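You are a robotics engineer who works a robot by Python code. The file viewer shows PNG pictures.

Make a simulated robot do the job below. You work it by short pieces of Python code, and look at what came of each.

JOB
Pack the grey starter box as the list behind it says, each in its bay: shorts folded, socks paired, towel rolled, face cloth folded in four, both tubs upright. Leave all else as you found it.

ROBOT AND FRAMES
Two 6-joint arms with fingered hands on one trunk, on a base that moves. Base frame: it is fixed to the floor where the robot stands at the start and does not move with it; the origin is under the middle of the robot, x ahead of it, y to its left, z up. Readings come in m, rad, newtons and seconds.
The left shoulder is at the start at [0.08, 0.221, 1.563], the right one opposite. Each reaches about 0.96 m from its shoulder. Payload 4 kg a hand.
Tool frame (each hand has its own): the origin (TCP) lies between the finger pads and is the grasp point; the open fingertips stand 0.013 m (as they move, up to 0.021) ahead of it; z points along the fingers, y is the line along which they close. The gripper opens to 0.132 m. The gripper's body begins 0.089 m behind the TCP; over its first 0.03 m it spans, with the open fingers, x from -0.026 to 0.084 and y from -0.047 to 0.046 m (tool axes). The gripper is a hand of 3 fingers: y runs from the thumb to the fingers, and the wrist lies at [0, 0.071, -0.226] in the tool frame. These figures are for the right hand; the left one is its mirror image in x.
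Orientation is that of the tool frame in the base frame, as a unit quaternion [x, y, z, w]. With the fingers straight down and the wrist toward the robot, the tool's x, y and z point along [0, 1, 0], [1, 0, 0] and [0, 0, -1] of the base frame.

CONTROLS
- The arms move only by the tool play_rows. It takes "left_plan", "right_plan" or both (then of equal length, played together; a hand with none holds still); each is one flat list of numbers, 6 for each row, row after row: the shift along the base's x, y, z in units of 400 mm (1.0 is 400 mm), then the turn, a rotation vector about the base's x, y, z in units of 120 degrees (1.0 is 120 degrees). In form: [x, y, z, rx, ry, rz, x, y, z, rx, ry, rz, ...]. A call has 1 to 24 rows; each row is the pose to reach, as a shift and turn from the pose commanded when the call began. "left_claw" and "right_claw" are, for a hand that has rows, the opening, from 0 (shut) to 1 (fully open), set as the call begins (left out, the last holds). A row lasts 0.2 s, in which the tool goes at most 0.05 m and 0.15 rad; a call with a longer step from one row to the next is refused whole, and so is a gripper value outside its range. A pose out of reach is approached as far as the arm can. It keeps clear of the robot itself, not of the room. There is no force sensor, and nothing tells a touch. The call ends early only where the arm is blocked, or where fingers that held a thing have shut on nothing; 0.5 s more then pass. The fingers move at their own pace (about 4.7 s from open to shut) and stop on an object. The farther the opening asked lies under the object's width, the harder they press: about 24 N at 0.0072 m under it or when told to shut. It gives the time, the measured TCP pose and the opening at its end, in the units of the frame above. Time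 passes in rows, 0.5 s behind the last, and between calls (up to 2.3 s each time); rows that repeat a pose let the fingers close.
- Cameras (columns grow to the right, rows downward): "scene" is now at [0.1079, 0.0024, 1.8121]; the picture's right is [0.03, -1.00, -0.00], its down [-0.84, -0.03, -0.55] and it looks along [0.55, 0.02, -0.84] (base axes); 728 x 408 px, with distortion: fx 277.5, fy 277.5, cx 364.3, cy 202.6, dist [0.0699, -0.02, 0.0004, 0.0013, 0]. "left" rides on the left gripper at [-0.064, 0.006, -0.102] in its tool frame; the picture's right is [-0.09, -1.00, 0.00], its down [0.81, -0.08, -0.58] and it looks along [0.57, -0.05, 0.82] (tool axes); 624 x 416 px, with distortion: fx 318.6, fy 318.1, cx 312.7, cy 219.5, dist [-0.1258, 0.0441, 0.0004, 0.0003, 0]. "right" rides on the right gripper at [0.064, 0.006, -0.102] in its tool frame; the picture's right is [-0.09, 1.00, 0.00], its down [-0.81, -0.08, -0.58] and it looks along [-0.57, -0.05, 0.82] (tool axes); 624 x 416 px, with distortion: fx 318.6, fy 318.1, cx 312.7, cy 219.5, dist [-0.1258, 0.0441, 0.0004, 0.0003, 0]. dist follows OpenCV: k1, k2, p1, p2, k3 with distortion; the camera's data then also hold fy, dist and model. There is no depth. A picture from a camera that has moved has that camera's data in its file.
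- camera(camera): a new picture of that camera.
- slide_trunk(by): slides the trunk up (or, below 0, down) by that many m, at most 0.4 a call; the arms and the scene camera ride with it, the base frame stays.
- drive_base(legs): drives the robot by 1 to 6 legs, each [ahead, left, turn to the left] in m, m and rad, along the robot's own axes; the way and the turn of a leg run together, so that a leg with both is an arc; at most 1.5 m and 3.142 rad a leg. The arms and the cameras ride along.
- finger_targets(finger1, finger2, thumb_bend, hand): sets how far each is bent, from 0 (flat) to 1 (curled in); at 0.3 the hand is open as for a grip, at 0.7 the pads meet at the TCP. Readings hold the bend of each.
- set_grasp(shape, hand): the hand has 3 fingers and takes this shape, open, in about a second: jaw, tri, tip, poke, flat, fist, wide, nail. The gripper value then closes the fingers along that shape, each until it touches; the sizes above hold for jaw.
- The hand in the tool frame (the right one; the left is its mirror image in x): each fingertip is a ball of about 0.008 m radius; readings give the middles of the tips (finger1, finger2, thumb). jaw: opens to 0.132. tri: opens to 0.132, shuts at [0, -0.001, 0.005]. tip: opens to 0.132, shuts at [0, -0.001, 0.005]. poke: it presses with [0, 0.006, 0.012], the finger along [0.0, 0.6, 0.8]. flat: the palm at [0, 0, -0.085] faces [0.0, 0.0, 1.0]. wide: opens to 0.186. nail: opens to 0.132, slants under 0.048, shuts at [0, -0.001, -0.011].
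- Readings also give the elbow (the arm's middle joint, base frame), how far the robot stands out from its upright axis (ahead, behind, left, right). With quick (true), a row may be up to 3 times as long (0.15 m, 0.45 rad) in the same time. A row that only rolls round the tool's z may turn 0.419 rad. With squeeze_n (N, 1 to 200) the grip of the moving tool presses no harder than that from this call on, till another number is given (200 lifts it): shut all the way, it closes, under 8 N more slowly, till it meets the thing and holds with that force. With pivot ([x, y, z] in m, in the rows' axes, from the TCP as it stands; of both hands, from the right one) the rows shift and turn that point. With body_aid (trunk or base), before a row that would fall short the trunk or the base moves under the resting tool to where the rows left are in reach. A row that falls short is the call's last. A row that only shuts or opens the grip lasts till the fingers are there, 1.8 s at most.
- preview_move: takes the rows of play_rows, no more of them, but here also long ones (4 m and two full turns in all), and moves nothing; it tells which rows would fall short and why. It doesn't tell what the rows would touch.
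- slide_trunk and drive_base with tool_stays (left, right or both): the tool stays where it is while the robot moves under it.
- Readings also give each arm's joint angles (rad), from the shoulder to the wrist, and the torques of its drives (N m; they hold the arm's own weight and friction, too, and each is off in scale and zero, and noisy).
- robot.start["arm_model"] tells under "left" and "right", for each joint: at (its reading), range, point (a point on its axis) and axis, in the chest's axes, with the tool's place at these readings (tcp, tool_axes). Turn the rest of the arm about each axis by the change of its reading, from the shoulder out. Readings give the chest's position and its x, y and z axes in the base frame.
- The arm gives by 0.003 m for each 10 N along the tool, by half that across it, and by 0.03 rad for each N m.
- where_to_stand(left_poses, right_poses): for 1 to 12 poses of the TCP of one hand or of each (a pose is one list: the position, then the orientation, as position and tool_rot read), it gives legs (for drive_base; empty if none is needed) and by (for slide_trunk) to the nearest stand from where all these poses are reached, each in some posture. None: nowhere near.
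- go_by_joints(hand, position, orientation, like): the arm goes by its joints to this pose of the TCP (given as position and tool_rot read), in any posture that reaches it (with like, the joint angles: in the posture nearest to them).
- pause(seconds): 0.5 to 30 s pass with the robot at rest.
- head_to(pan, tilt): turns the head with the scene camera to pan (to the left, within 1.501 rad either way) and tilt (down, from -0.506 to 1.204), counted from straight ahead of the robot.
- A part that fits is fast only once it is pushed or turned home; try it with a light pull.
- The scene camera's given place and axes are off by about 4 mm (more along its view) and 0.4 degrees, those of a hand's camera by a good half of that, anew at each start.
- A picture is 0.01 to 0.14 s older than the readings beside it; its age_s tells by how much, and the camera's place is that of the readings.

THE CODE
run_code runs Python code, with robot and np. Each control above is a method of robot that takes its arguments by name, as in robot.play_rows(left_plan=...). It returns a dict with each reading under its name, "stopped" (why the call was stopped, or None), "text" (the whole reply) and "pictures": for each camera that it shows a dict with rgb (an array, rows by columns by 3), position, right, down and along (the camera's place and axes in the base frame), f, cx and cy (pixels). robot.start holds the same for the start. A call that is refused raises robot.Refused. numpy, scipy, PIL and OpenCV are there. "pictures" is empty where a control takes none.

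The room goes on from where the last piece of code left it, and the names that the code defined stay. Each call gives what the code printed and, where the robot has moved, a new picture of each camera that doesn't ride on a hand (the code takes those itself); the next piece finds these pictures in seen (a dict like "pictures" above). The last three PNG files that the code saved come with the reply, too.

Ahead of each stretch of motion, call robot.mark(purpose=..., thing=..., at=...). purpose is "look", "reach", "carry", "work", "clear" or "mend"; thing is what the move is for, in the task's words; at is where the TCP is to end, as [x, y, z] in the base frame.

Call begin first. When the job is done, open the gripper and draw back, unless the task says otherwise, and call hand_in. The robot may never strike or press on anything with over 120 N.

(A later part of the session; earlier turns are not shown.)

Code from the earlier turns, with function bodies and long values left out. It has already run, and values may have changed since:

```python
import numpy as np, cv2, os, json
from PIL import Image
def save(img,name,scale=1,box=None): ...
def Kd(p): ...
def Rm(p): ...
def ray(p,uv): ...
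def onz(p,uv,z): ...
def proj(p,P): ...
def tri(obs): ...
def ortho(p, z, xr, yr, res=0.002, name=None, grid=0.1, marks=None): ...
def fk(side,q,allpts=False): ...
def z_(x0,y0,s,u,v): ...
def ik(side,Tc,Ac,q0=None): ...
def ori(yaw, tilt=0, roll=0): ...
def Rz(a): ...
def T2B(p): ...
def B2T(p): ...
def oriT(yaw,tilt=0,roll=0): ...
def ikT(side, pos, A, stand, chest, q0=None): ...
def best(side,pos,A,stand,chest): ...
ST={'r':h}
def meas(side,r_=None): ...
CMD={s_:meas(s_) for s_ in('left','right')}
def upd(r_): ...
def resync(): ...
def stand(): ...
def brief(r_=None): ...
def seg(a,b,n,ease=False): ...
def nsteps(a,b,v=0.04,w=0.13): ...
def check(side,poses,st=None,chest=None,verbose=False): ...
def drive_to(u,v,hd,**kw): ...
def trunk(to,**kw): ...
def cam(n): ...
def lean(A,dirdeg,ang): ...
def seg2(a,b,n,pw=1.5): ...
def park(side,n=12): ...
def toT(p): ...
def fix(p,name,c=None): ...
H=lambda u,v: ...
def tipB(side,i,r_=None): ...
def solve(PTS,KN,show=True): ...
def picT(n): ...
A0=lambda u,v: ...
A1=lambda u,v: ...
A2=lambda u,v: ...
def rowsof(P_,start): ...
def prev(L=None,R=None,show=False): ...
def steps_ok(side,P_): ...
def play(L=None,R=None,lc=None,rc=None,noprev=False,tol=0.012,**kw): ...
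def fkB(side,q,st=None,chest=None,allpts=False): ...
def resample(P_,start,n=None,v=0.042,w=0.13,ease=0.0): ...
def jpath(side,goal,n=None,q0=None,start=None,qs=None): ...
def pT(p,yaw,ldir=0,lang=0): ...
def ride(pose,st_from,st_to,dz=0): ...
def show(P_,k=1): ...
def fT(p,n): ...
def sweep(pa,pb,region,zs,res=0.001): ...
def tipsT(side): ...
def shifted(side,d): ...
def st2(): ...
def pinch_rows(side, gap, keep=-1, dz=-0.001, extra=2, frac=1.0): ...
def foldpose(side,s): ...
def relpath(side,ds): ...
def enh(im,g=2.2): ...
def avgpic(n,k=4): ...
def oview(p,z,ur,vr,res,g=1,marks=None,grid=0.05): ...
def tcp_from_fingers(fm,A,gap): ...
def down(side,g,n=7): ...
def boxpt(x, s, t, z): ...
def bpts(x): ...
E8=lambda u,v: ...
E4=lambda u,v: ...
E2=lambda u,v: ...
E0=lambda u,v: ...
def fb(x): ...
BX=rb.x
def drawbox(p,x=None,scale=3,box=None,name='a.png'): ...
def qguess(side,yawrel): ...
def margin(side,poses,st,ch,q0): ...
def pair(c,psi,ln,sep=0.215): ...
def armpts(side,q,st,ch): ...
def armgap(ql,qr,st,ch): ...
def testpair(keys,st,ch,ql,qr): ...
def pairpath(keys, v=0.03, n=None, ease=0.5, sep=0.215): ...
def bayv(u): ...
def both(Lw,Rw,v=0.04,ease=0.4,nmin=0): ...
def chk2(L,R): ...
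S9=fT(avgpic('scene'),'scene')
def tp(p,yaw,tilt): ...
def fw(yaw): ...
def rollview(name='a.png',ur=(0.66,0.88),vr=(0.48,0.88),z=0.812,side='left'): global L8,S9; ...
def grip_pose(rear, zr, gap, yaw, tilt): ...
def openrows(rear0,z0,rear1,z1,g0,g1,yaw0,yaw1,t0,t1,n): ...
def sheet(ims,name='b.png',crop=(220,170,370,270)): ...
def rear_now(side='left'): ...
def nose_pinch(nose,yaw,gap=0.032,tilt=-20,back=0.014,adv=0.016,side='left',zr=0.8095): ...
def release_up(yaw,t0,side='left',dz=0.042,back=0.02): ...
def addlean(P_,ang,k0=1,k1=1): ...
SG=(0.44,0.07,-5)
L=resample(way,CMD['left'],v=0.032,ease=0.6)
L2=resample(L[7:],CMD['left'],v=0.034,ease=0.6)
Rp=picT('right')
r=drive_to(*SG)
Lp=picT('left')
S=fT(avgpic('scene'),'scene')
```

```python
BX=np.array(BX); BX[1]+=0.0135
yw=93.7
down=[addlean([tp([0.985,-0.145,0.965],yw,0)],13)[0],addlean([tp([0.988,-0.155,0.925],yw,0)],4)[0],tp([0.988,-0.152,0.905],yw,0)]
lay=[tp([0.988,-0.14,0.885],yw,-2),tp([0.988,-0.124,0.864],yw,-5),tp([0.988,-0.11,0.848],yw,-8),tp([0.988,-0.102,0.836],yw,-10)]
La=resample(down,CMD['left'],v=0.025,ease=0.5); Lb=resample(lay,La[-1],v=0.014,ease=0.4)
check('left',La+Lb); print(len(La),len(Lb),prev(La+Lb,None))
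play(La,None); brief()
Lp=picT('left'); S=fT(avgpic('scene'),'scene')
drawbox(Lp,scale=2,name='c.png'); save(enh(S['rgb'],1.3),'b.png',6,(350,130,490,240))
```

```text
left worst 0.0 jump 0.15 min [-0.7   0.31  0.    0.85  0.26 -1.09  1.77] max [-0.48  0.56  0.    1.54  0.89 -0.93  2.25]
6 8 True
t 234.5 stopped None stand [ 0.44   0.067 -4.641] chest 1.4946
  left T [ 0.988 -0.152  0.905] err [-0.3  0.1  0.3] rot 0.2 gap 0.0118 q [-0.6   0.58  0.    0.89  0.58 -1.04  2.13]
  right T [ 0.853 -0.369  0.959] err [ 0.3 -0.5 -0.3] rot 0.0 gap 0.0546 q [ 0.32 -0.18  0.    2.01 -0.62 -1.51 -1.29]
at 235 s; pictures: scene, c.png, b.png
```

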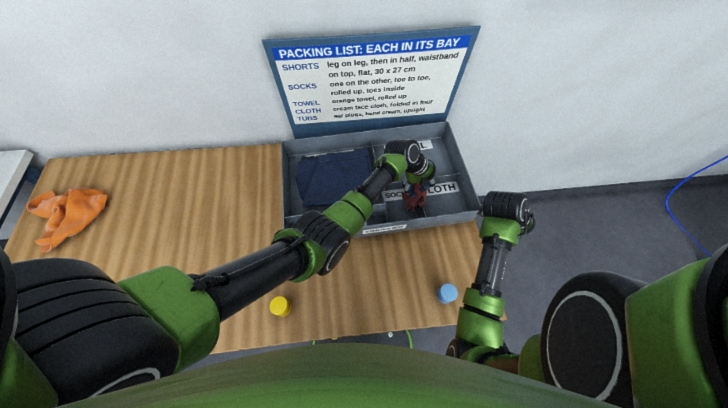

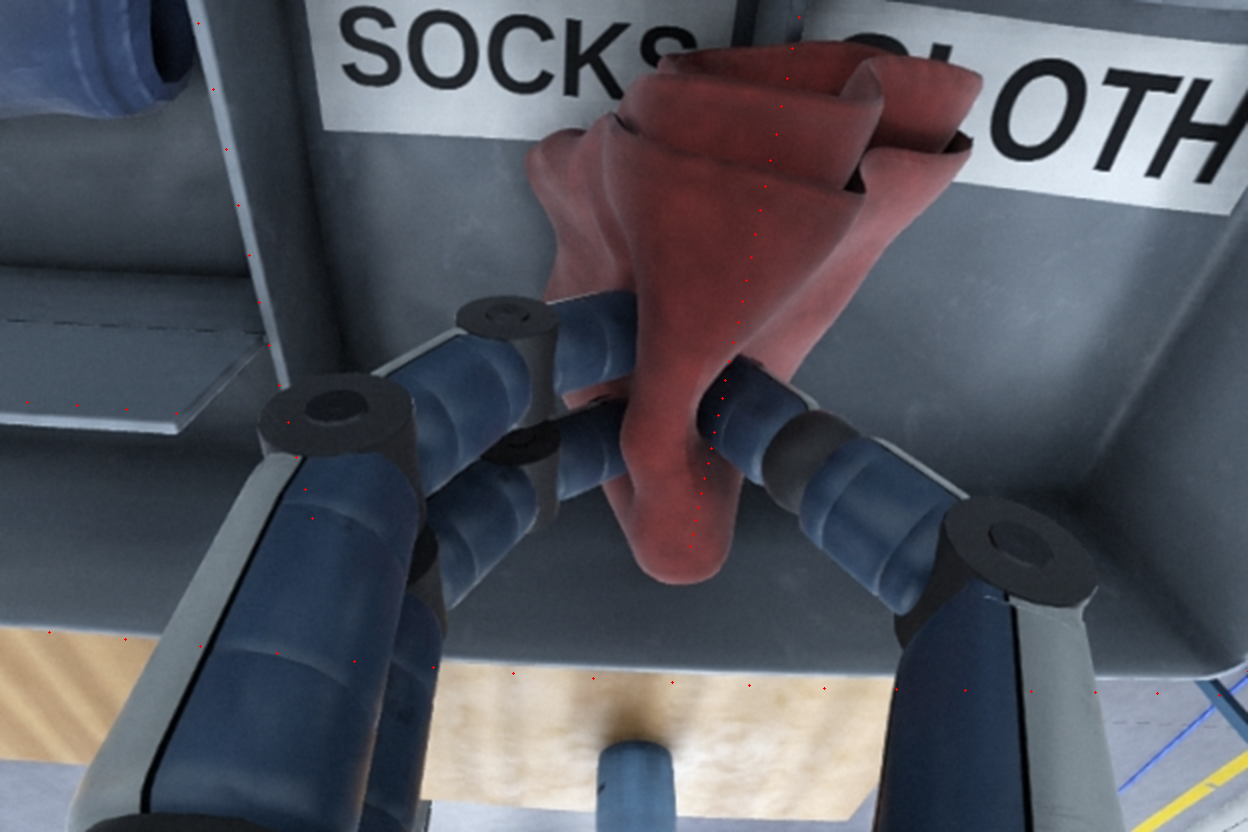

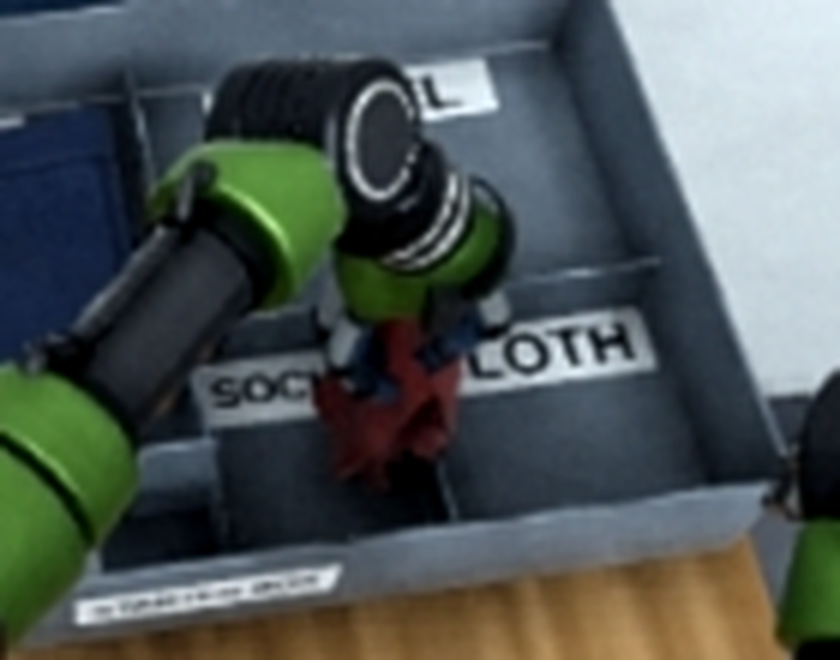

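```python
for z in (0.805,0.82,0.835,0.85,0.865):
    print(z,'cuff far L',np.round(onz(Lp,np.array([535,150])/2,z),3),'S',np.round(onz(S,np.array([318,395])/6+[349.5,129.5],z),3),' cuff near S',np.round(onz(S,np.array([337,480])/6+[349.5,129.5],z),3),' core far L',np.round(onz(Lp,np.array([975,110])/2,z),3),' core near S',np.round(onz(S,np.array([440,455])/6+[349.5,129.5],z),3))
from PIL import ImageOps
c=S['rgb'][175:225,390:440].astype(float); c=(255*(c/255)**0.6).astype(np.uint8); save(c,'a.png',16)
```

```text
0.805 cuff far L [ 1.01  -0.122  0.805] S [ 1.027 -0.131  0.805]  cuff near S [ 0.967 -0.135  0.805]  core far L [ 1.044 -0.247  0.805]  core near S [ 0.98  -0.201  0.805]
0.82 cuff far L [ 1.013 -0.124  0.82 ] S [ 1.019 -0.128  0.82 ]  cuff near S [ 0.96  -0.132  0.82 ]  core far L [ 1.044 -0.239  0.82 ]  core near S [ 0.972 -0.197  0.82 ]
0.835 cuff far L [ 1.016 -0.125  0.835] S [ 1.011 -0.125  0.835]  cuff near S [ 0.953 -0.128  0.835]  core far L [ 1.045 -0.231  0.835]  core near S [ 0.965 -0.192  0.835]
0.85 cuff far L [ 1.019 -0.127  0.85 ] S [ 1.003 -0.122  0.85 ]  cuff near S [ 0.946 -0.125  0.85 ]  core far L [ 1.045 -0.223  0.85 ]  core near S [ 0.958 -0.188  0.85 ]
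0.865 cuff far L [ 1.022 -0.128  0.865] S [ 0.995 -0.119  0.865]  cuff near S [ 0.939 -0.122  0.865]  core far L [ 1.046 -0.215  0.865]  core near S [ 0.951 -0.184  0.865]
at 235 s; pictures: a.png
```

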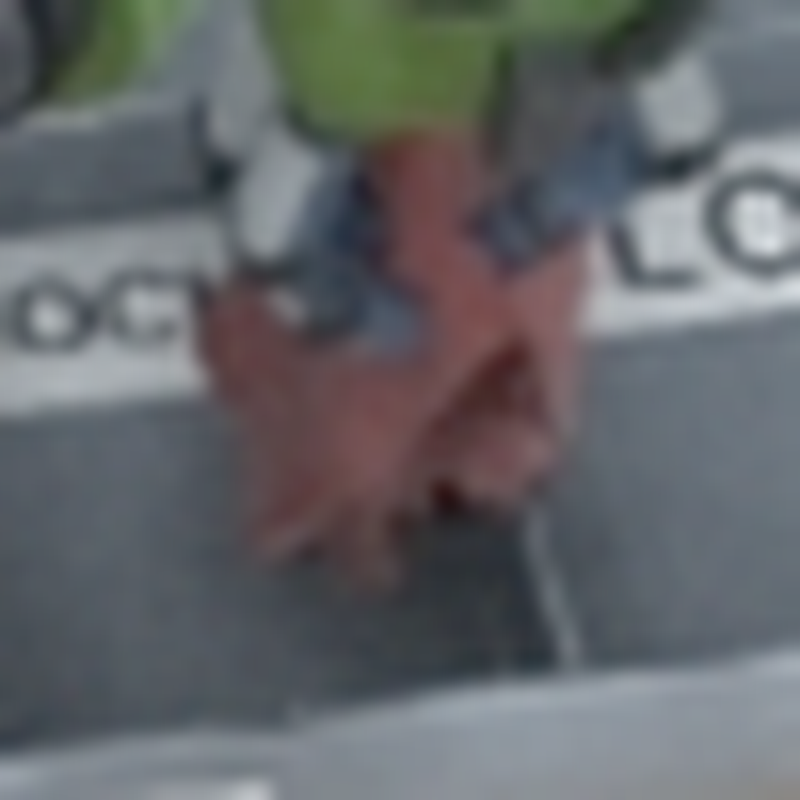

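```python
print(np.round(onz(Lp,np.array([176,432])/2,0.888),3),np.round(onz(Lp,np.array([268,340])/2,0.843),3))
U=0.995
w=[tp([0.991,-0.135,0.906],yw,-10),tp([U,-0.12,0.898],yw,-20),tp([U,-0.112,0.882],yw,-24),tp([U,-0.097,0.87],yw,-22)]
La=resample(w,CMD['left'],v=0.012,w=0.08,ease=0.4)
check('left',La); print(len(La),prev(La,None))
play(La,None); brief()
Lp=picT('left'); S=fT(avgpic('scene'),'scene')
drawbox(Lp,scale=2,name='c.png')
c=S['rgb'][170:225,380:440].astype(float); c=(255*(c/255)**0.6).astype(np.uint8); save(c,'a.png',14)
```

```text
[ 0.955 -0.052  0.888] [ 0.956 -0.054  0.843]
left worst 0.0 jump 0.1 min [-0.59  0.37  0.    0.96  0.62 -1.04  1.64] max [-0.39  0.53  0.    1.08  1.14 -1.    2.11]
10 True
t 237.3 stopped None stand [ 0.44   0.067 -4.641] chest 1.4946
  left T [ 0.995 -0.097  0.87 ] err [ 0.1 -0.  -0.3] rot 0.5 gap 0.012 q [-0.39  0.39  0.    0.97  1.13 -1.    1.62]
  right T [ 0.853 -0.369  0.959] err [ 0.4 -0.3 -0.3] rot 0.0 gap 0.0546 q [ 0.32 -0.18  0.    2.01 -0.62 -1.51 -1.29]
at 238 s; pictures: scene, c.png, a.png
```

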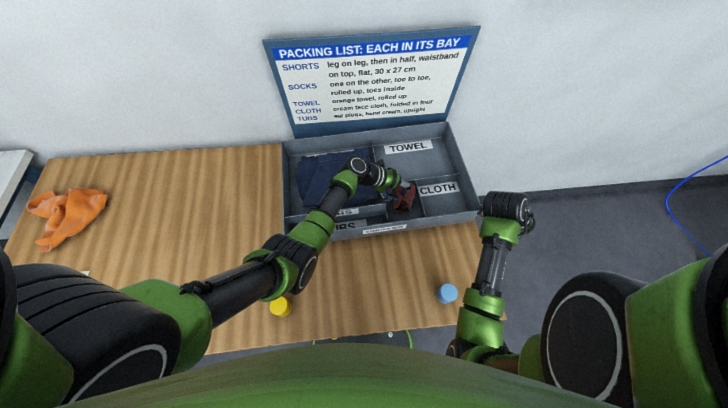

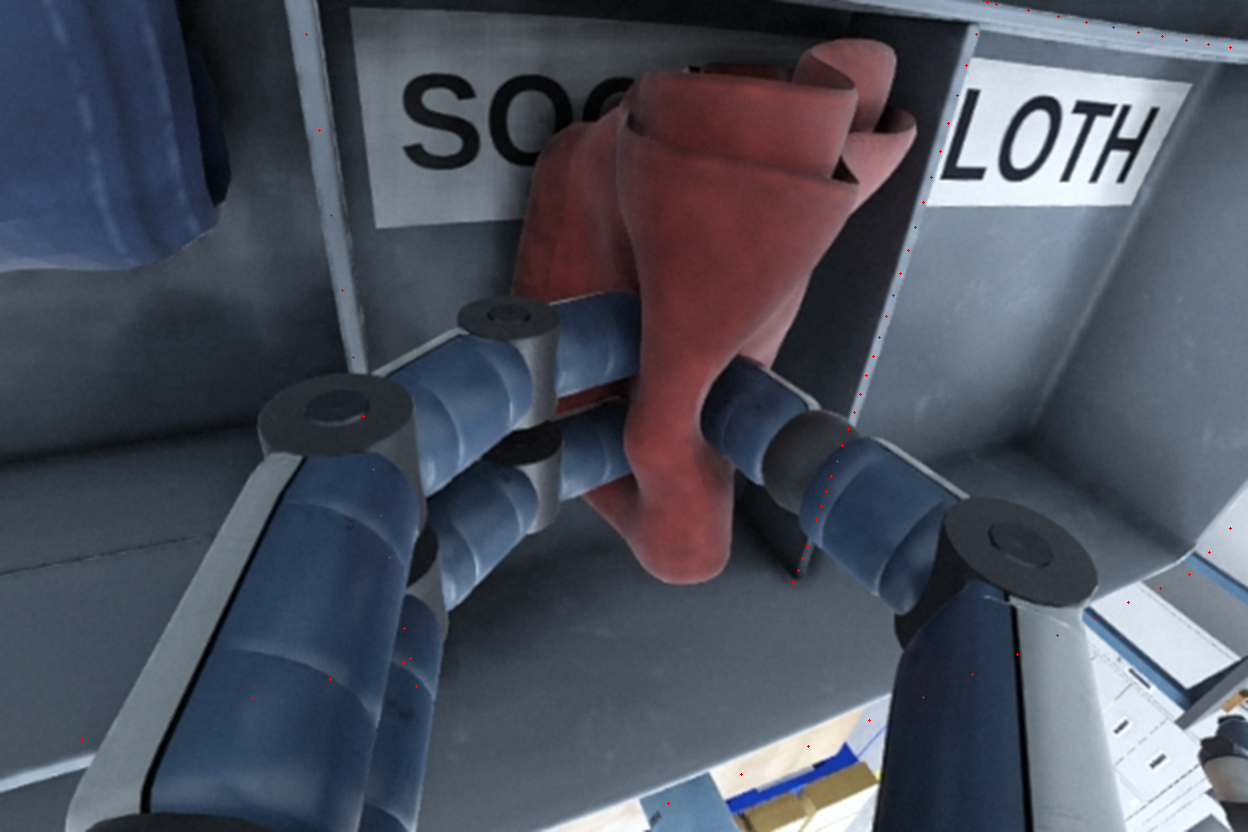

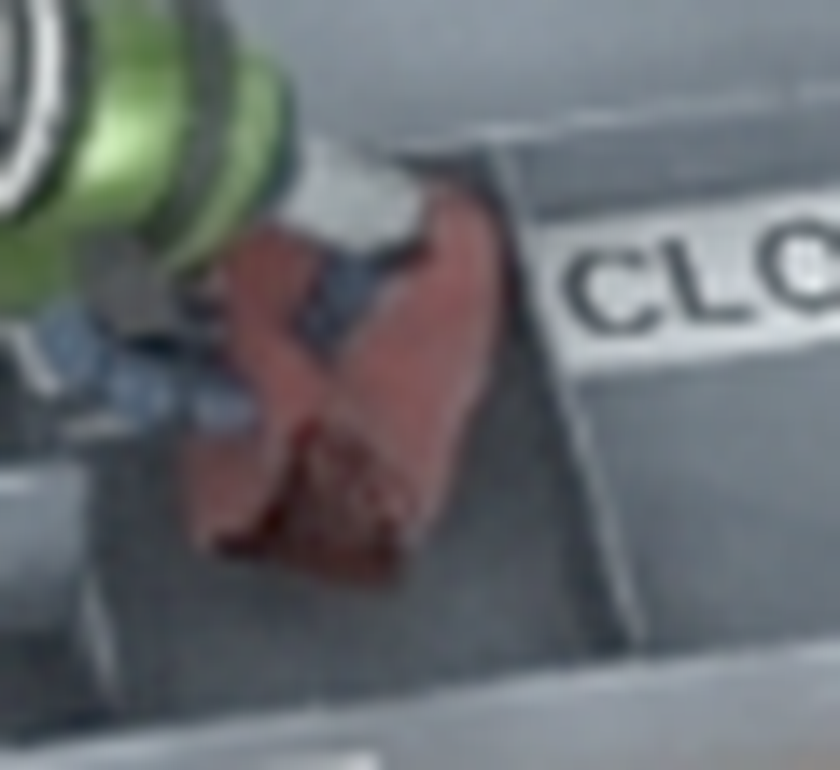

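```python
w=[tp([U,-0.087,0.86],yw,-19),tp([U,-0.084,0.851],yw,-15),tp([U,-0.087,0.843],yw,-12)]
La=resample(w,CMD['left'],v=0.01,w=0.08,ease=0.4)
print(len(La),prev(La,None))
play(La,None); brief()
Lp=picT('left'); S=fT(avgpic('scene'),'scene')
drawbox(Lp,scale=2,name='c.png')
c=S['rgb'][170:225,380:440].astype(float); c=(255*(c/255)**0.6).astype(np.uint8); save(c,'a.png',14); print(tipsT('left'))
```

```text
4 True
t 240.0 stopped None stand [ 0.44   0.067 -4.641] chest 1.4947
  left T [ 0.995 -0.087  0.844] err [ 0.  -0.   0.7] rot 0.3 gap 0.0118 q [-0.43  0.44  0.    0.88  0.94 -0.97  1.72]
  right T [ 0.853 -0.369  0.959] err [ 0.3 -0.2 -0.2] rot 0.0 gap 0.0546 q [ 0.32 -0.18  0.    2.01 -0.62 -1.51 -1.29]
[array([ 1.007, -0.083,  0.839]), array([ 0.983, -0.088,  0.84 ]), array([ 0.996, -0.108,  0.846])]
at 240 s; pictures: scene, c.png, a.png
```

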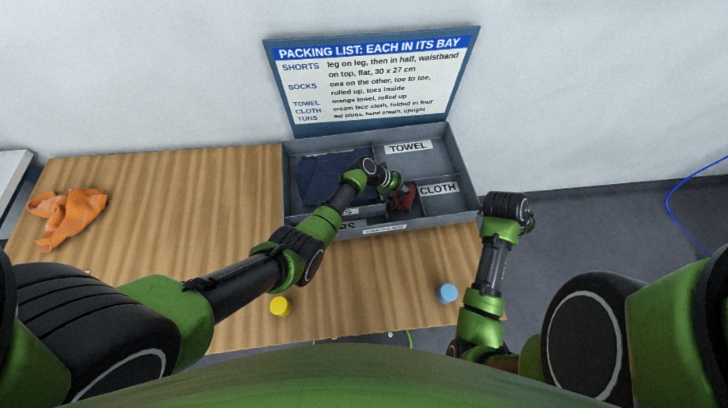

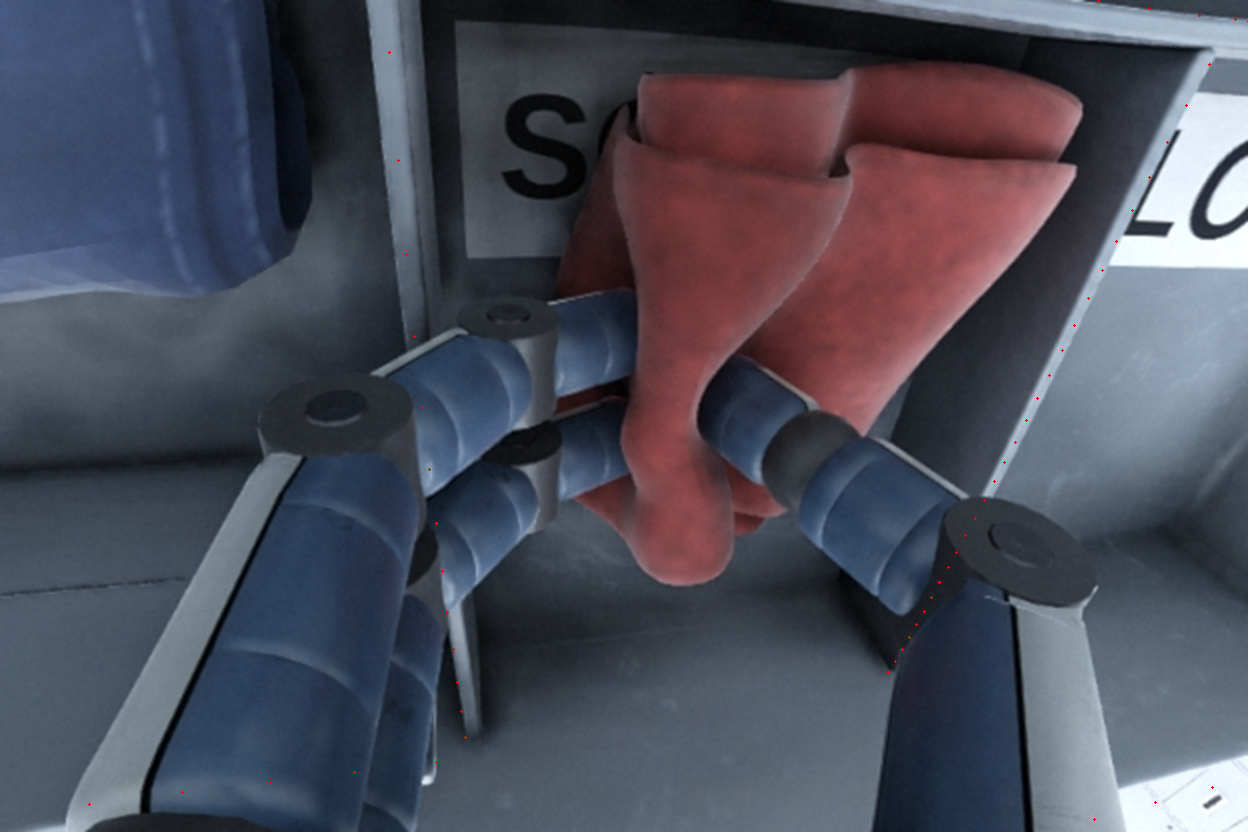

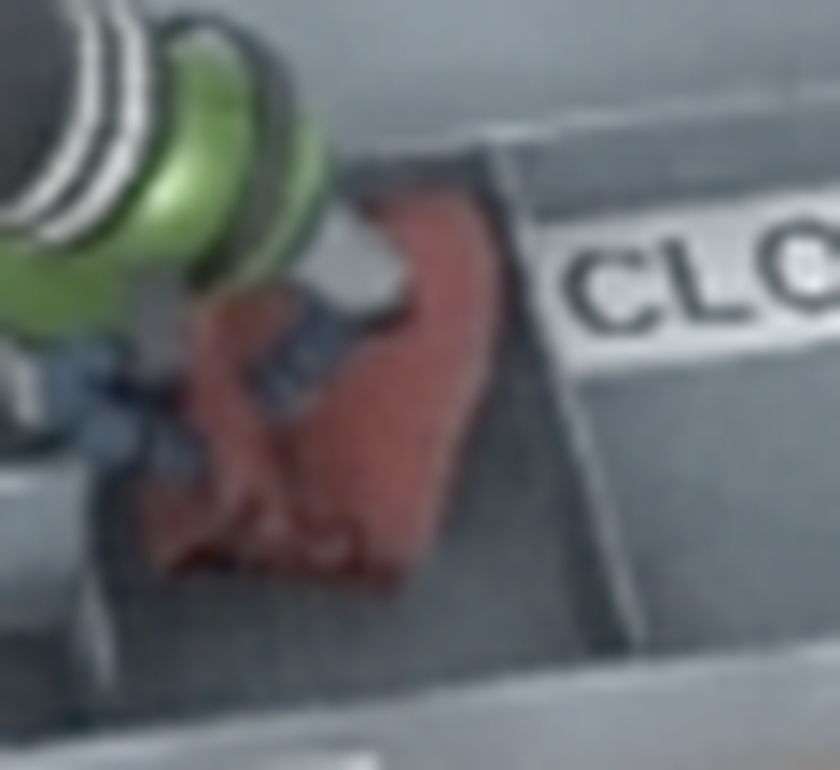

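```python
robot.mark(purpose="clear",thing="rolled socks",at=[float(x) for x in T2B([0.975,-0.09,0.95])])
p0=B2T(CMD['left'][0])
La=[tp(p0+[0,dv,dz],yw,t) for dv,dz,t in[(-0.001,0.0,-12),(-0.002,0.001,-12),(-0.003,0.003,-11.5),(-0.004,0.006,-11),(-0.004,0.012,-10),(-0.004,0.022,-9),(-0.004,0.036,-8),(-0.004,0.054,-6)]]
La+=[addlean([tp(p0+[du,-0.004,dz],yw,t)],ln)[0] for du,dz,t,ln in[(-0.004,0.074,-4,3),(-0.011,0.092,-2,7),(-0.018,0.105,0,10)]]
print(prev(La,None))
play(La,None,lc=0.042/0.132); brief()
Lp=picT('left'); S=fT(avgpic('scene'),'scene')
drawbox(Lp,scale=2,name='c.png')
c=S['rgb'][170:225,380:440].astype(float); c=(255*(c/255)**0.6).astype(np.uint8); save(c,'a.png',14); print(tipsT('left'))
```

```text
True
t 243.0 stopped None stand [ 0.44   0.067 -4.641] chest 1.4946
  left T [ 0.977 -0.091  0.948] err [-0.2 -0.4 -0.2] rot 0.2 gap 0.0416 q [-0.57  0.32  0.    1.42  0.46 -1.16  2.16]
  right T [ 0.854 -0.369  0.959] err [ 0.5 -0.6 -0.5] rot 0.1 gap 0.0546 q [ 0.32 -0.18  0.    2.01 -0.62 -1.51 -1.29]
[array([ 0.988, -0.061,  0.945]), array([ 0.964, -0.063,  0.941]), array([ 0.979, -0.121,  0.944])]
at 243 s; pictures: scene, c.png, a.png
```

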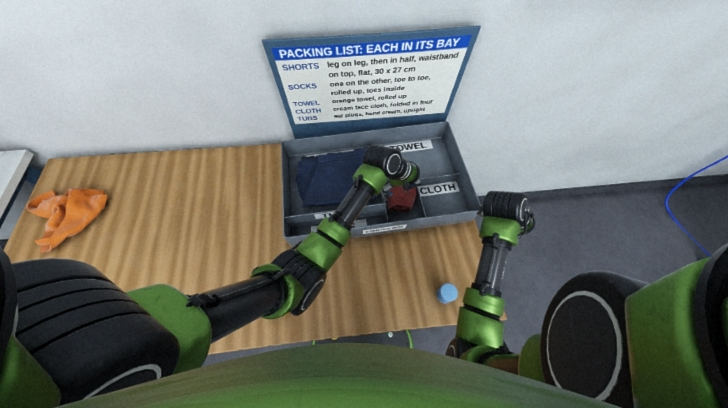

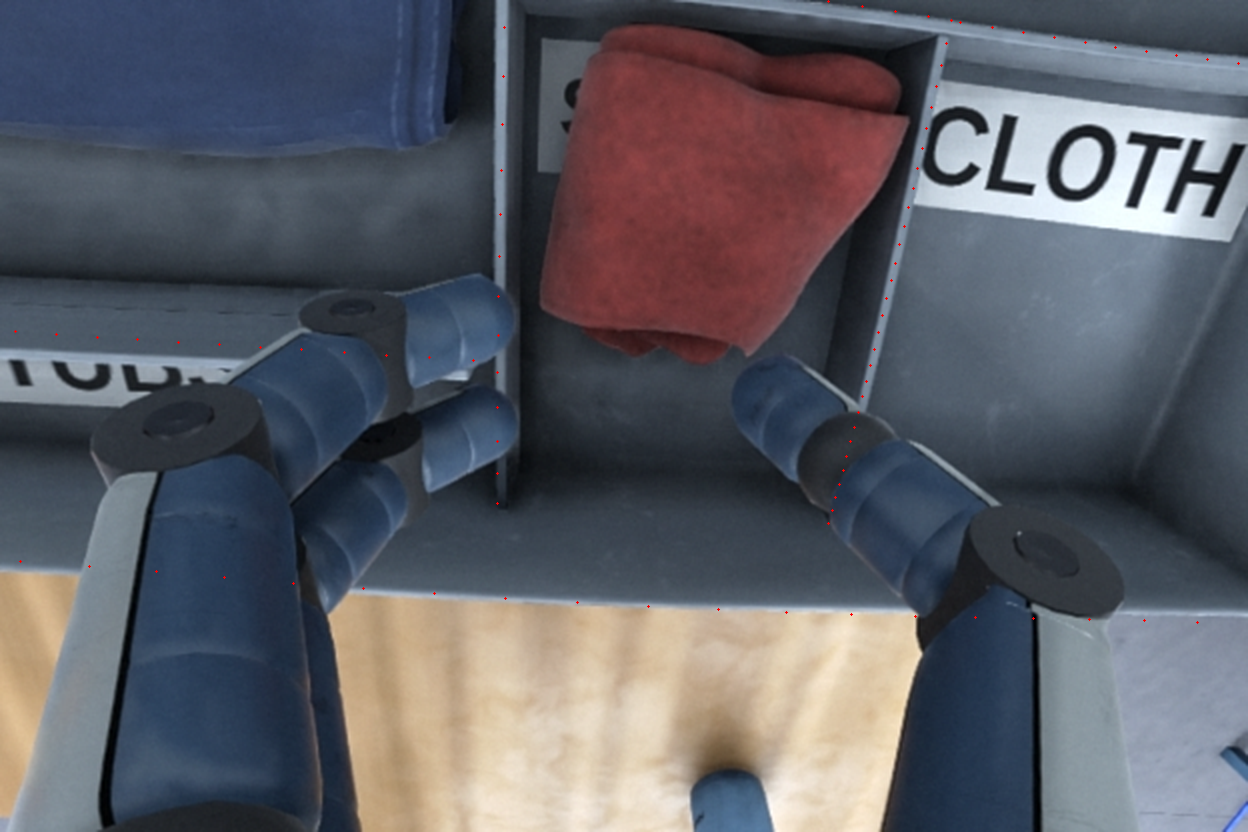

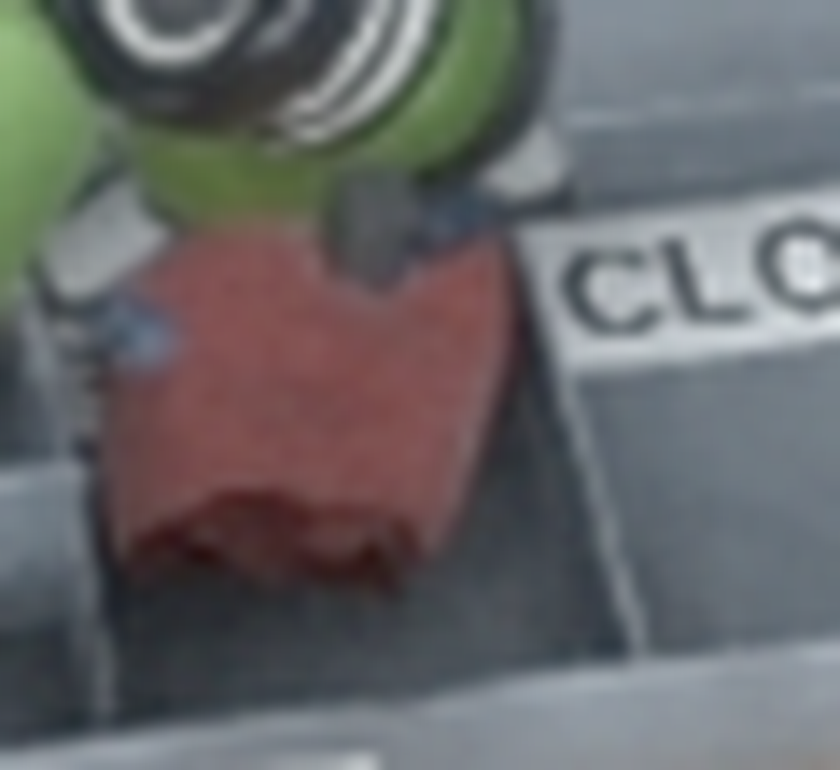

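```python
SOCKPIC=(Lp,S)
a=oview(S9,0.81,(0.85,1.28),(0.82,1.27),0.0007,1.0); b=oview(S,0.81,(0.85,1.28),(0.82,1.27),0.0007,1.0)
save(np.hstack([a,b]),'a.png')
save(np.hstack([np.array(Image.fromarray(S9['rgb'][120:200,165:255]).resize((720,640),Image.BICUBIC)),np.array(Image.fromarray(S['rgb'][178:258,20:110]).resize((720,640),Image.BICUBIC))]),'b.png')
```

```text
at 243 s; pictures: a.png, b.png
```

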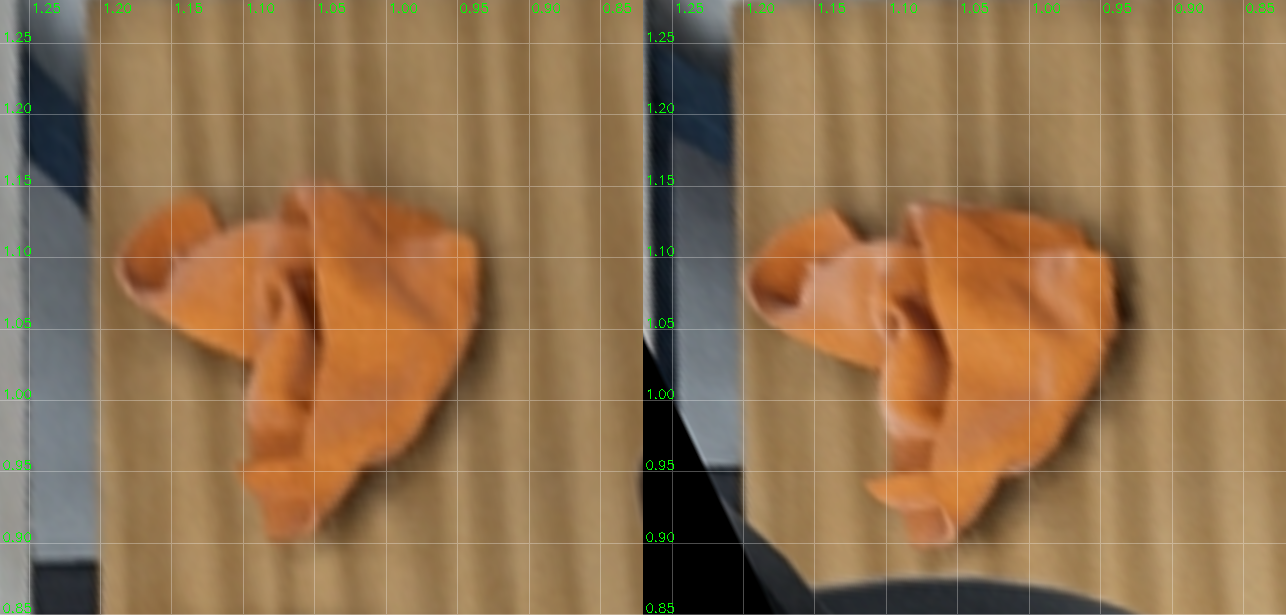

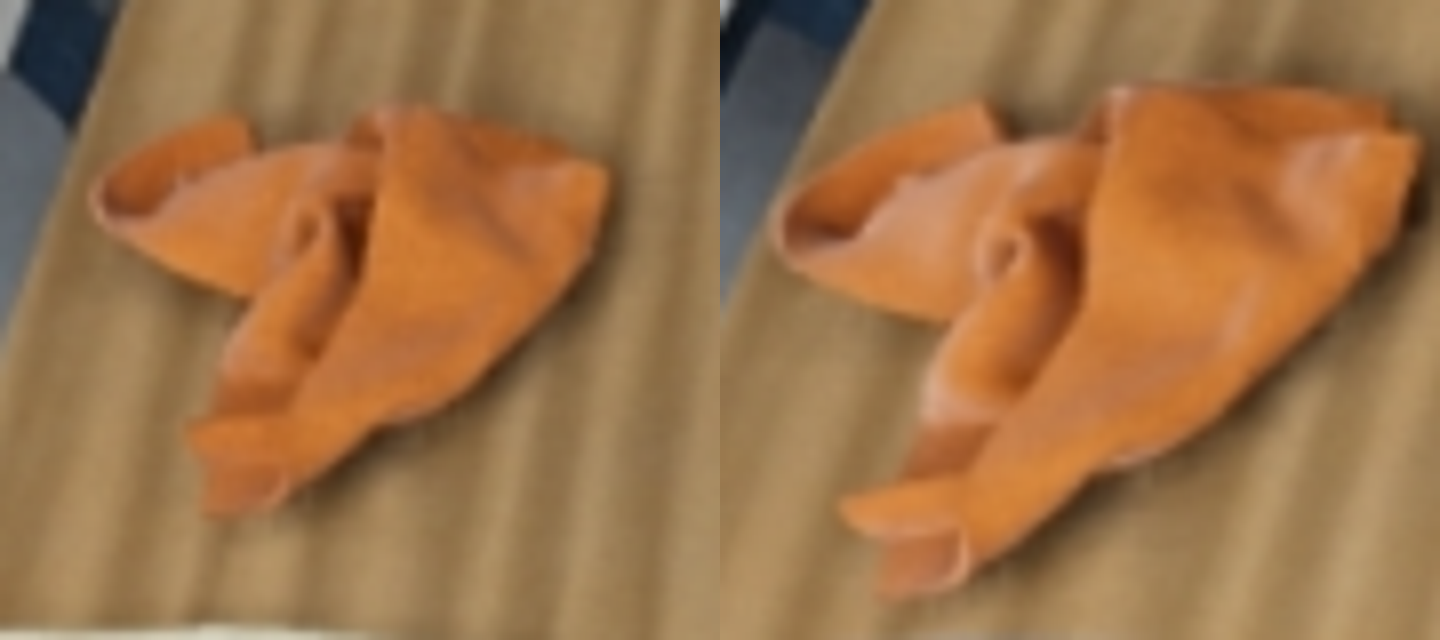

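```python
robot.mark(purpose="reach",thing="orange towel",at=[float(x) for x in T2B([1.0,1.05,0.97])])
print(ST['r']['text'][-900:])
r=drive_to(0.46,0.79,15); print(r['stopped'])
Lp=picT('left'); resync(); brief(); S=fT(avgpic('scene',8),'scene'); Rp=picT('right')
save(Lp['rgb'],'a.png',1.6)
save(oview(S,0.81,(0.85,1.28),(0.82,1.27),0.0005,1.0),'b.png')
```

```text
.461, -1.162, 2.162]
left_joint torques: [-1.24, 11.89, 1.63, 3.56, 0.07, 0.19, -0.28]
left_elbow: [0.568, 0.381, 1.151]
right_position: [0.9257, -0.0894, 0.959]
right_tool_rot: [0.13, 0.962, 0.044, 0.238]
right_finger_gap: 0.0546
right_shape: jaw
right_bend: [0.53, 0.53, 0.54]
right_fingertips: [[0.0124, 0.035, 0.0054], [-0.0119, 0.0355, 0.0055], [-0.0002, -0.0365, 0.0047]]
right_joint angles: [0.323, -0.178, 0.0, 2.007, -0.621, -1.51, -1.286]
right_joint torques: [1.22, 6.11, 1.9, 7.38, -0.58, 0.3, 0.36]
right_elbow: [0.495, 0.005, 1.119]
left joints allow a turn about the tool's z of: [1.745, -0.524]
trunk travel left (down, up): [-0.747, 0.093]
robot x, y, heading: [0.3982, 0.1984, 0.231]
stands out: [0.62, 0.29, 0.32, 0.47]
chest position: [0.3981, 0.1983, 1.4946]
chest axes: [[0.9732, 0.2298, -0.002], [-0.2298, 0.9732, 0.0009], [0.0021, -0.0004, 1.0]]
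head pan, tilt: [0.002, 1.098]
None
t 247.2 stopped None stand [ 0.459  0.78  14.496] chest 1.4946
  left T [1.02  0.808 0.948] err [0. 0. 0.] rot 0.0 gap 0.0416 q [-0.57  0.32  0.    1.41  0.46 -1.16  2.16]
  right T [0.994 0.505 0.959] err [0. 0. 0.] rot 0.0 gap 0.0546 q [ 0.32 -0.18  0.    2.01 -0.62 -1.51 -1.29]
at 247 s; pictures: scene, a.png, b.png
```

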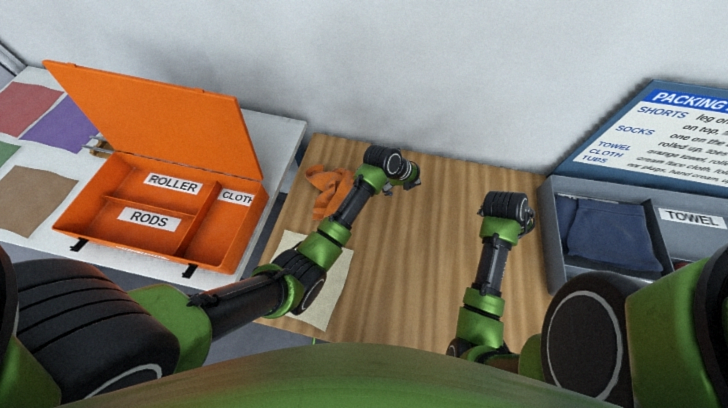

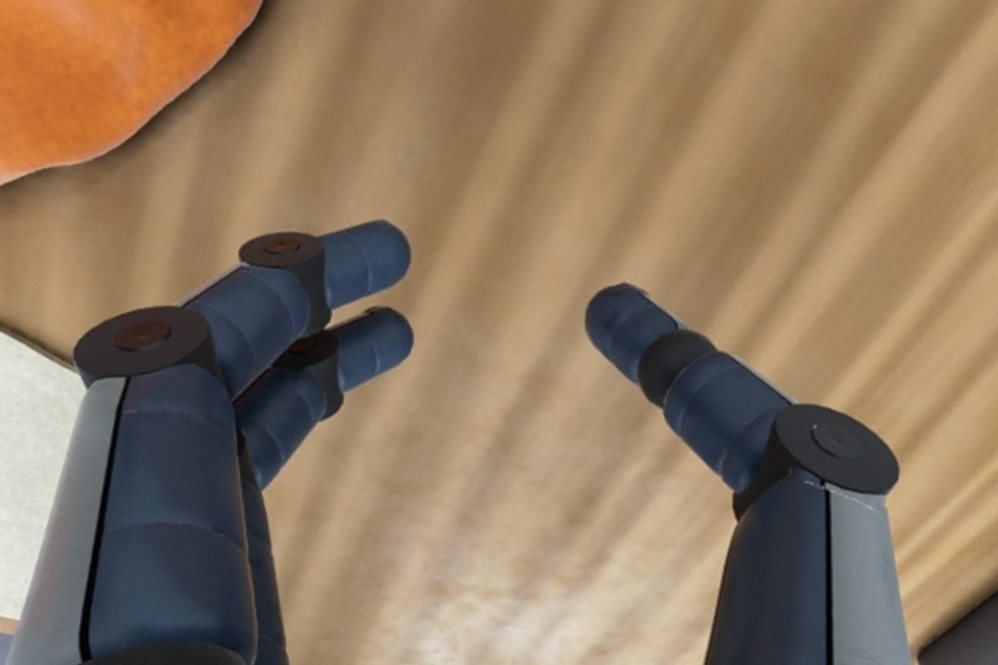

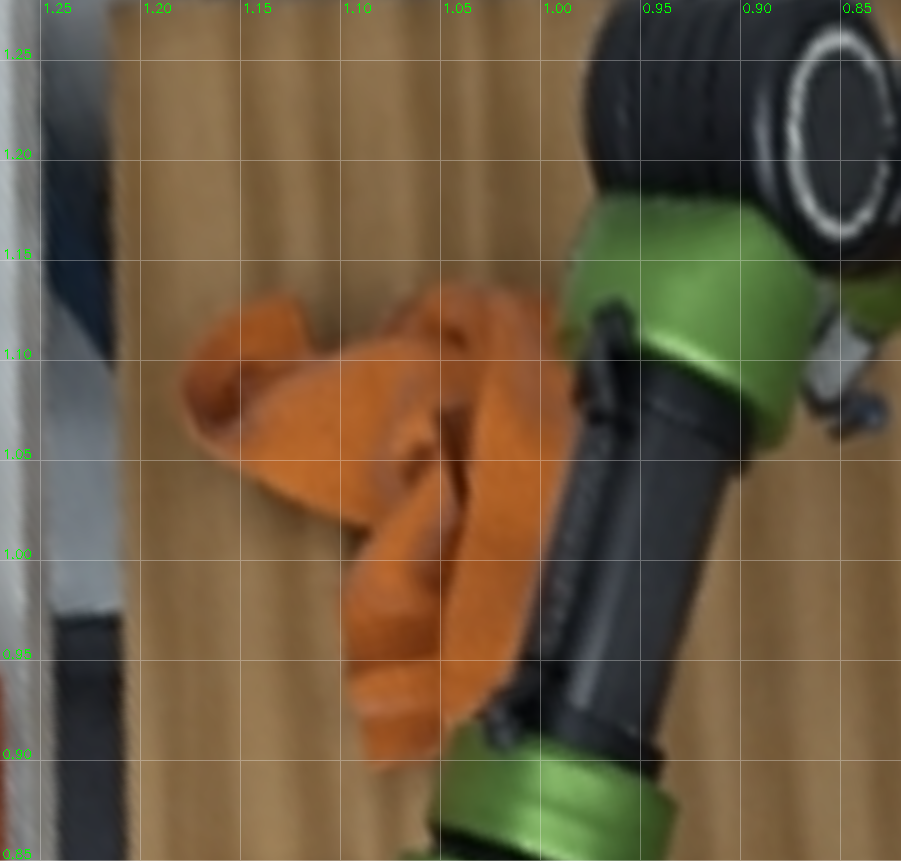

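```python
w1=pT([0.99,0.96,0.975],104,12,22); w2=pT([0.98,1.06,0.965],98,10,24)
La=resample([w1],CMD['left'],v=0.035,ease=0.5); Lb=resample([w2],La[-1],v=0.03,ease=0.5)
check('left',La+Lb); print(len(La),len(Lb))
play(La,None,lc=0.075/0.132); TW1=picT('left'); brief()
save(TW1['rgb'],'a.png',2)
```

```text
left worst 0.0 jump 0.1 min [-0.54  0.07  0.    1.48  0.47 -1.51  1.39] max [-0.01  0.28  0.    1.78  0.72 -1.19  2.12]
6 5
t 248.9 stopped None stand [ 0.459  0.78  14.496] chest 1.4946
  left T [0.99  0.961 0.975] err [0.  1.4 0.3] rot 0.2 gap 0.0745 q [-0.26  0.09  0.    1.77  0.61 -1.35  1.7 ]
  right T [0.994 0.506 0.959] err [-0.   1.6  0.5] rot 0.2 gap 0.0546 q [ 0.32 -0.18  0.    2.01 -0.62 -1.51 -1.29]
at 249 s; pictures: scene, a.png
```

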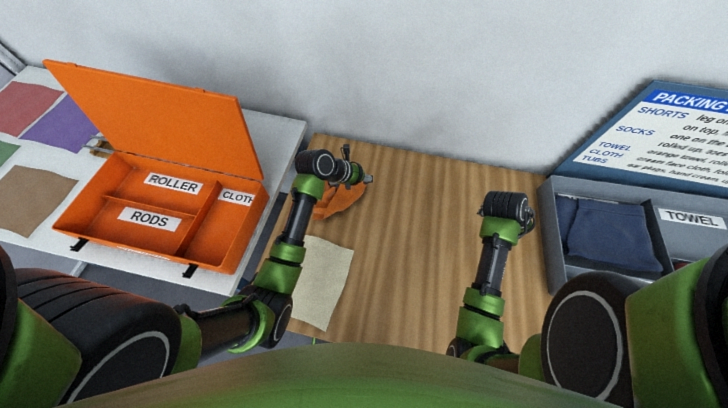

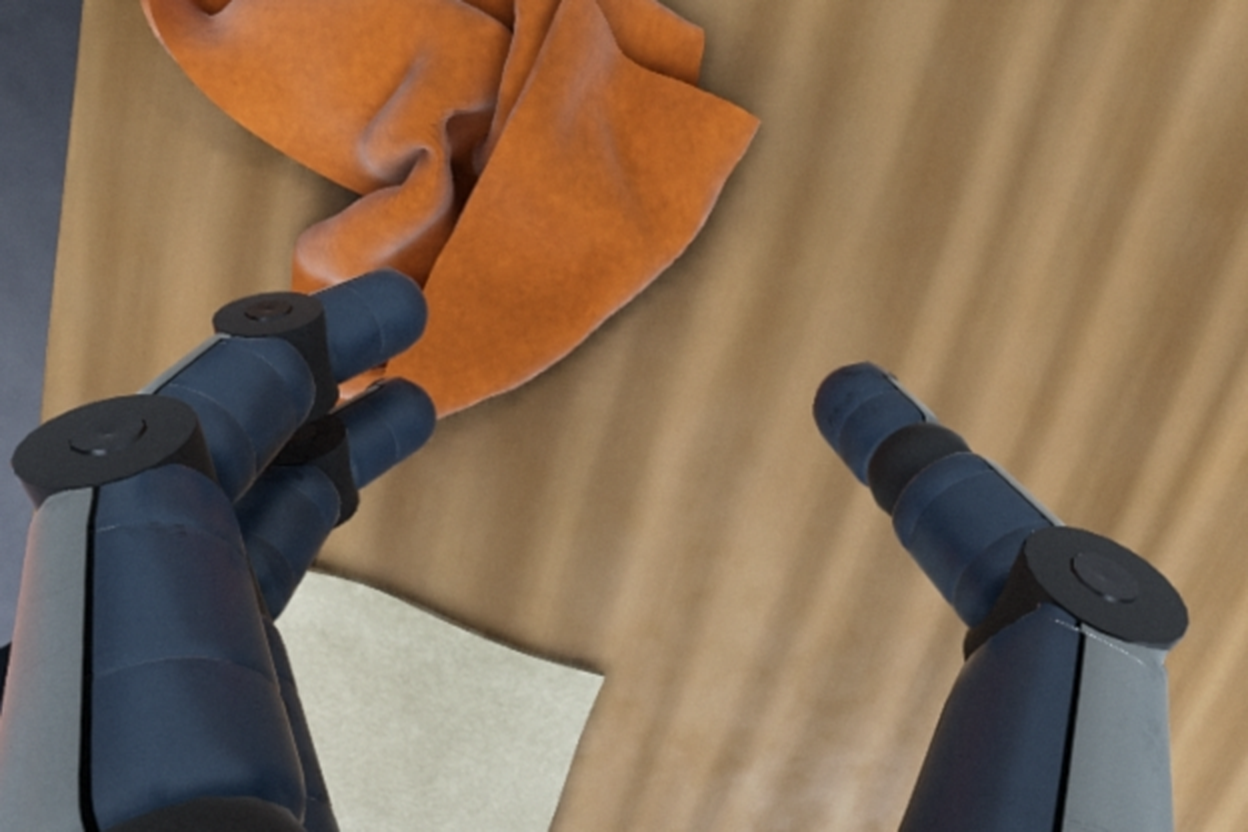

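```python
w2=pT([1.01,1.06,0.97],96,8,27)
Lb=resample([w2],CMD['left'],v=0.03,ease=0.5); check('left',Lb)
play(Lb,None); TW2=fT(avgpic('left',3),'left'); brief()
save(TW2['rgb'],'a.png',2)
S=fT(avgpic('scene',8),'scene')
save(np.hstack([oview(TW1,0.815,(0.86,1.2),(0.89,1.22),0.0005,1.0),oview(TW2,0.815,(0.86,1.2),(0.89,1.22),0.0005,1.0)]),'b.png')
```

```text
left worst 0.0 jump 0.1 min [-0.23  0.08  0.    1.68  0.64 -1.48  1.32] max [-0.01  0.13  0.    1.77  0.74 -1.37  1.65]
t 250.4 stopped None stand [ 0.459  0.78  14.496] chest 1.4946
  left T [1.01  1.062 0.97 ] err [-0.5  1.9 -0.4] rot 0.3 gap 0.0745 q [-0.01  0.14  0.    1.67  0.74 -1.48  1.32]
  right T [0.993 0.506 0.96 ] err [-0.1  1.8  0.7] rot 0.2 gap 0.0546 q [ 0.32 -0.18  0.    2.01 -0.62 -1.51 -1.29]
at 250 s; pictures: scene, a.png, b.png
```

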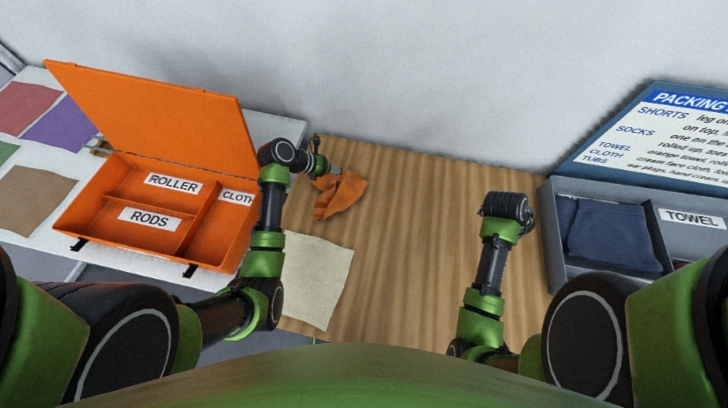

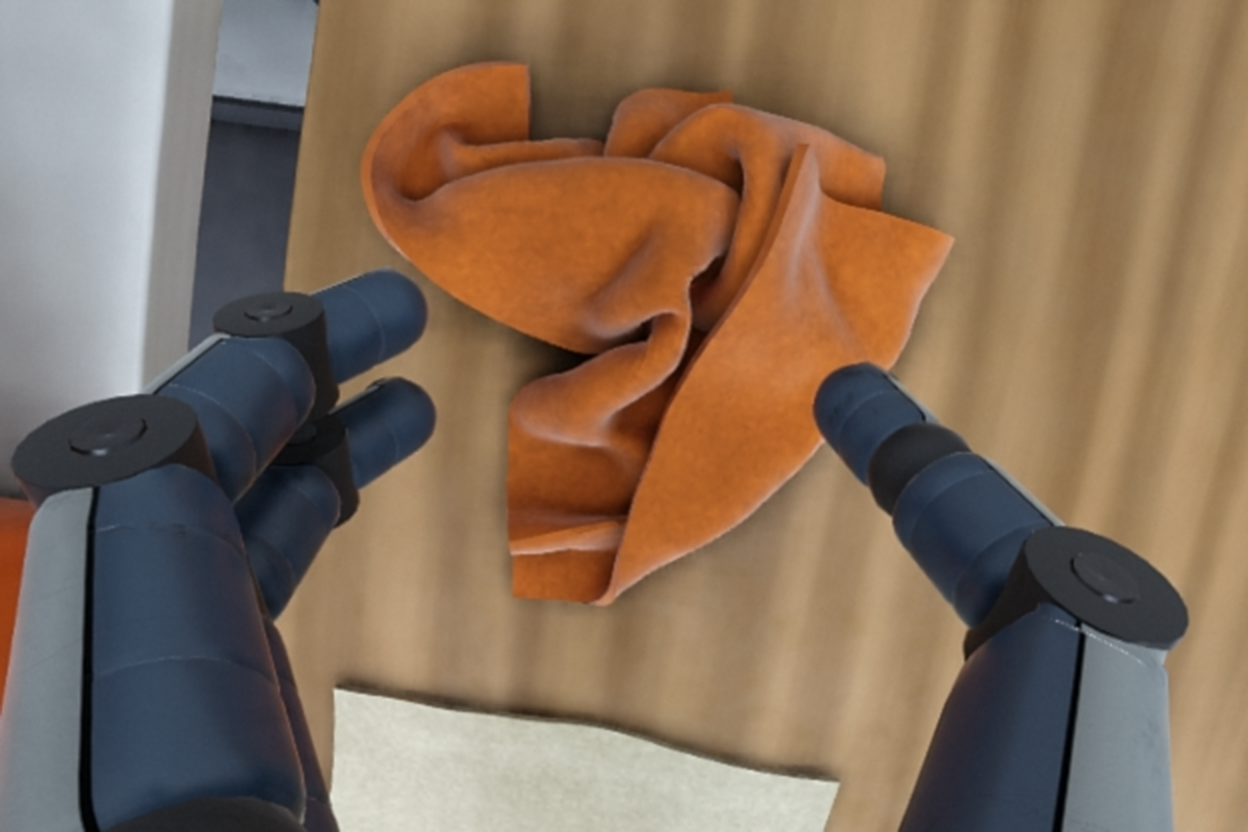

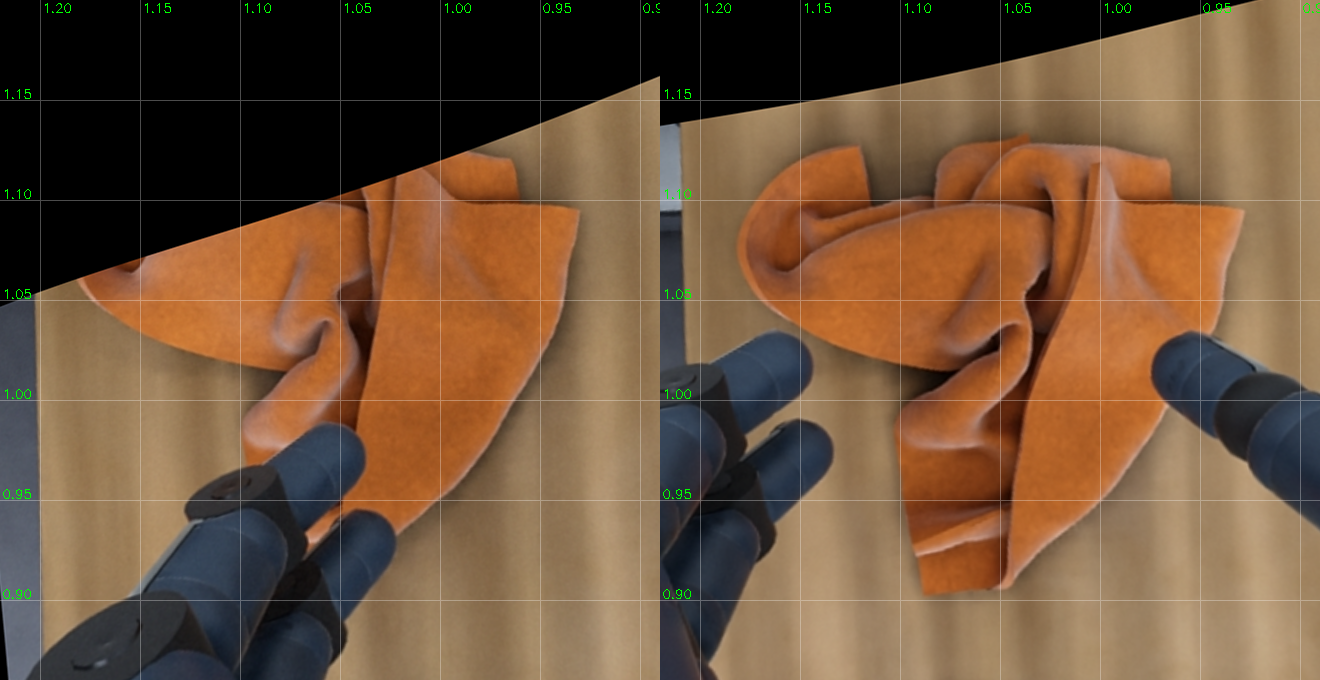

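```python
TW2=fT(avgpic('left',12),'left')
def gz(img,box,sc,g=0.8):
    c=np.array(Image.fromarray(img).crop(box).resize(((box[2]-box[0])*sc,(box[3]-box[1])*sc),Image.BICUBIC)).astype(float)
    b=cv2.GaussianBlur(c,(0,0),sc*2.5); c=np.clip(c+0.9*(c-b),0,255)
    return (255*(c/255)**g).astype(np.uint8)
save(gz(TW2['rgb'],(235,190,385,315),8),'a.png')
save(gz(TW2['rgb'],(285,30,490,180),6),'b.png')
save(np.hstack([gz(S['rgb'],(300,160,375,228),9),gz(SOCKPIC[1]['rgb'],(22,184,112,252),9)]),'c.png')
```

```text
at 250 s; pictures: a.png, b.png, c.png
```

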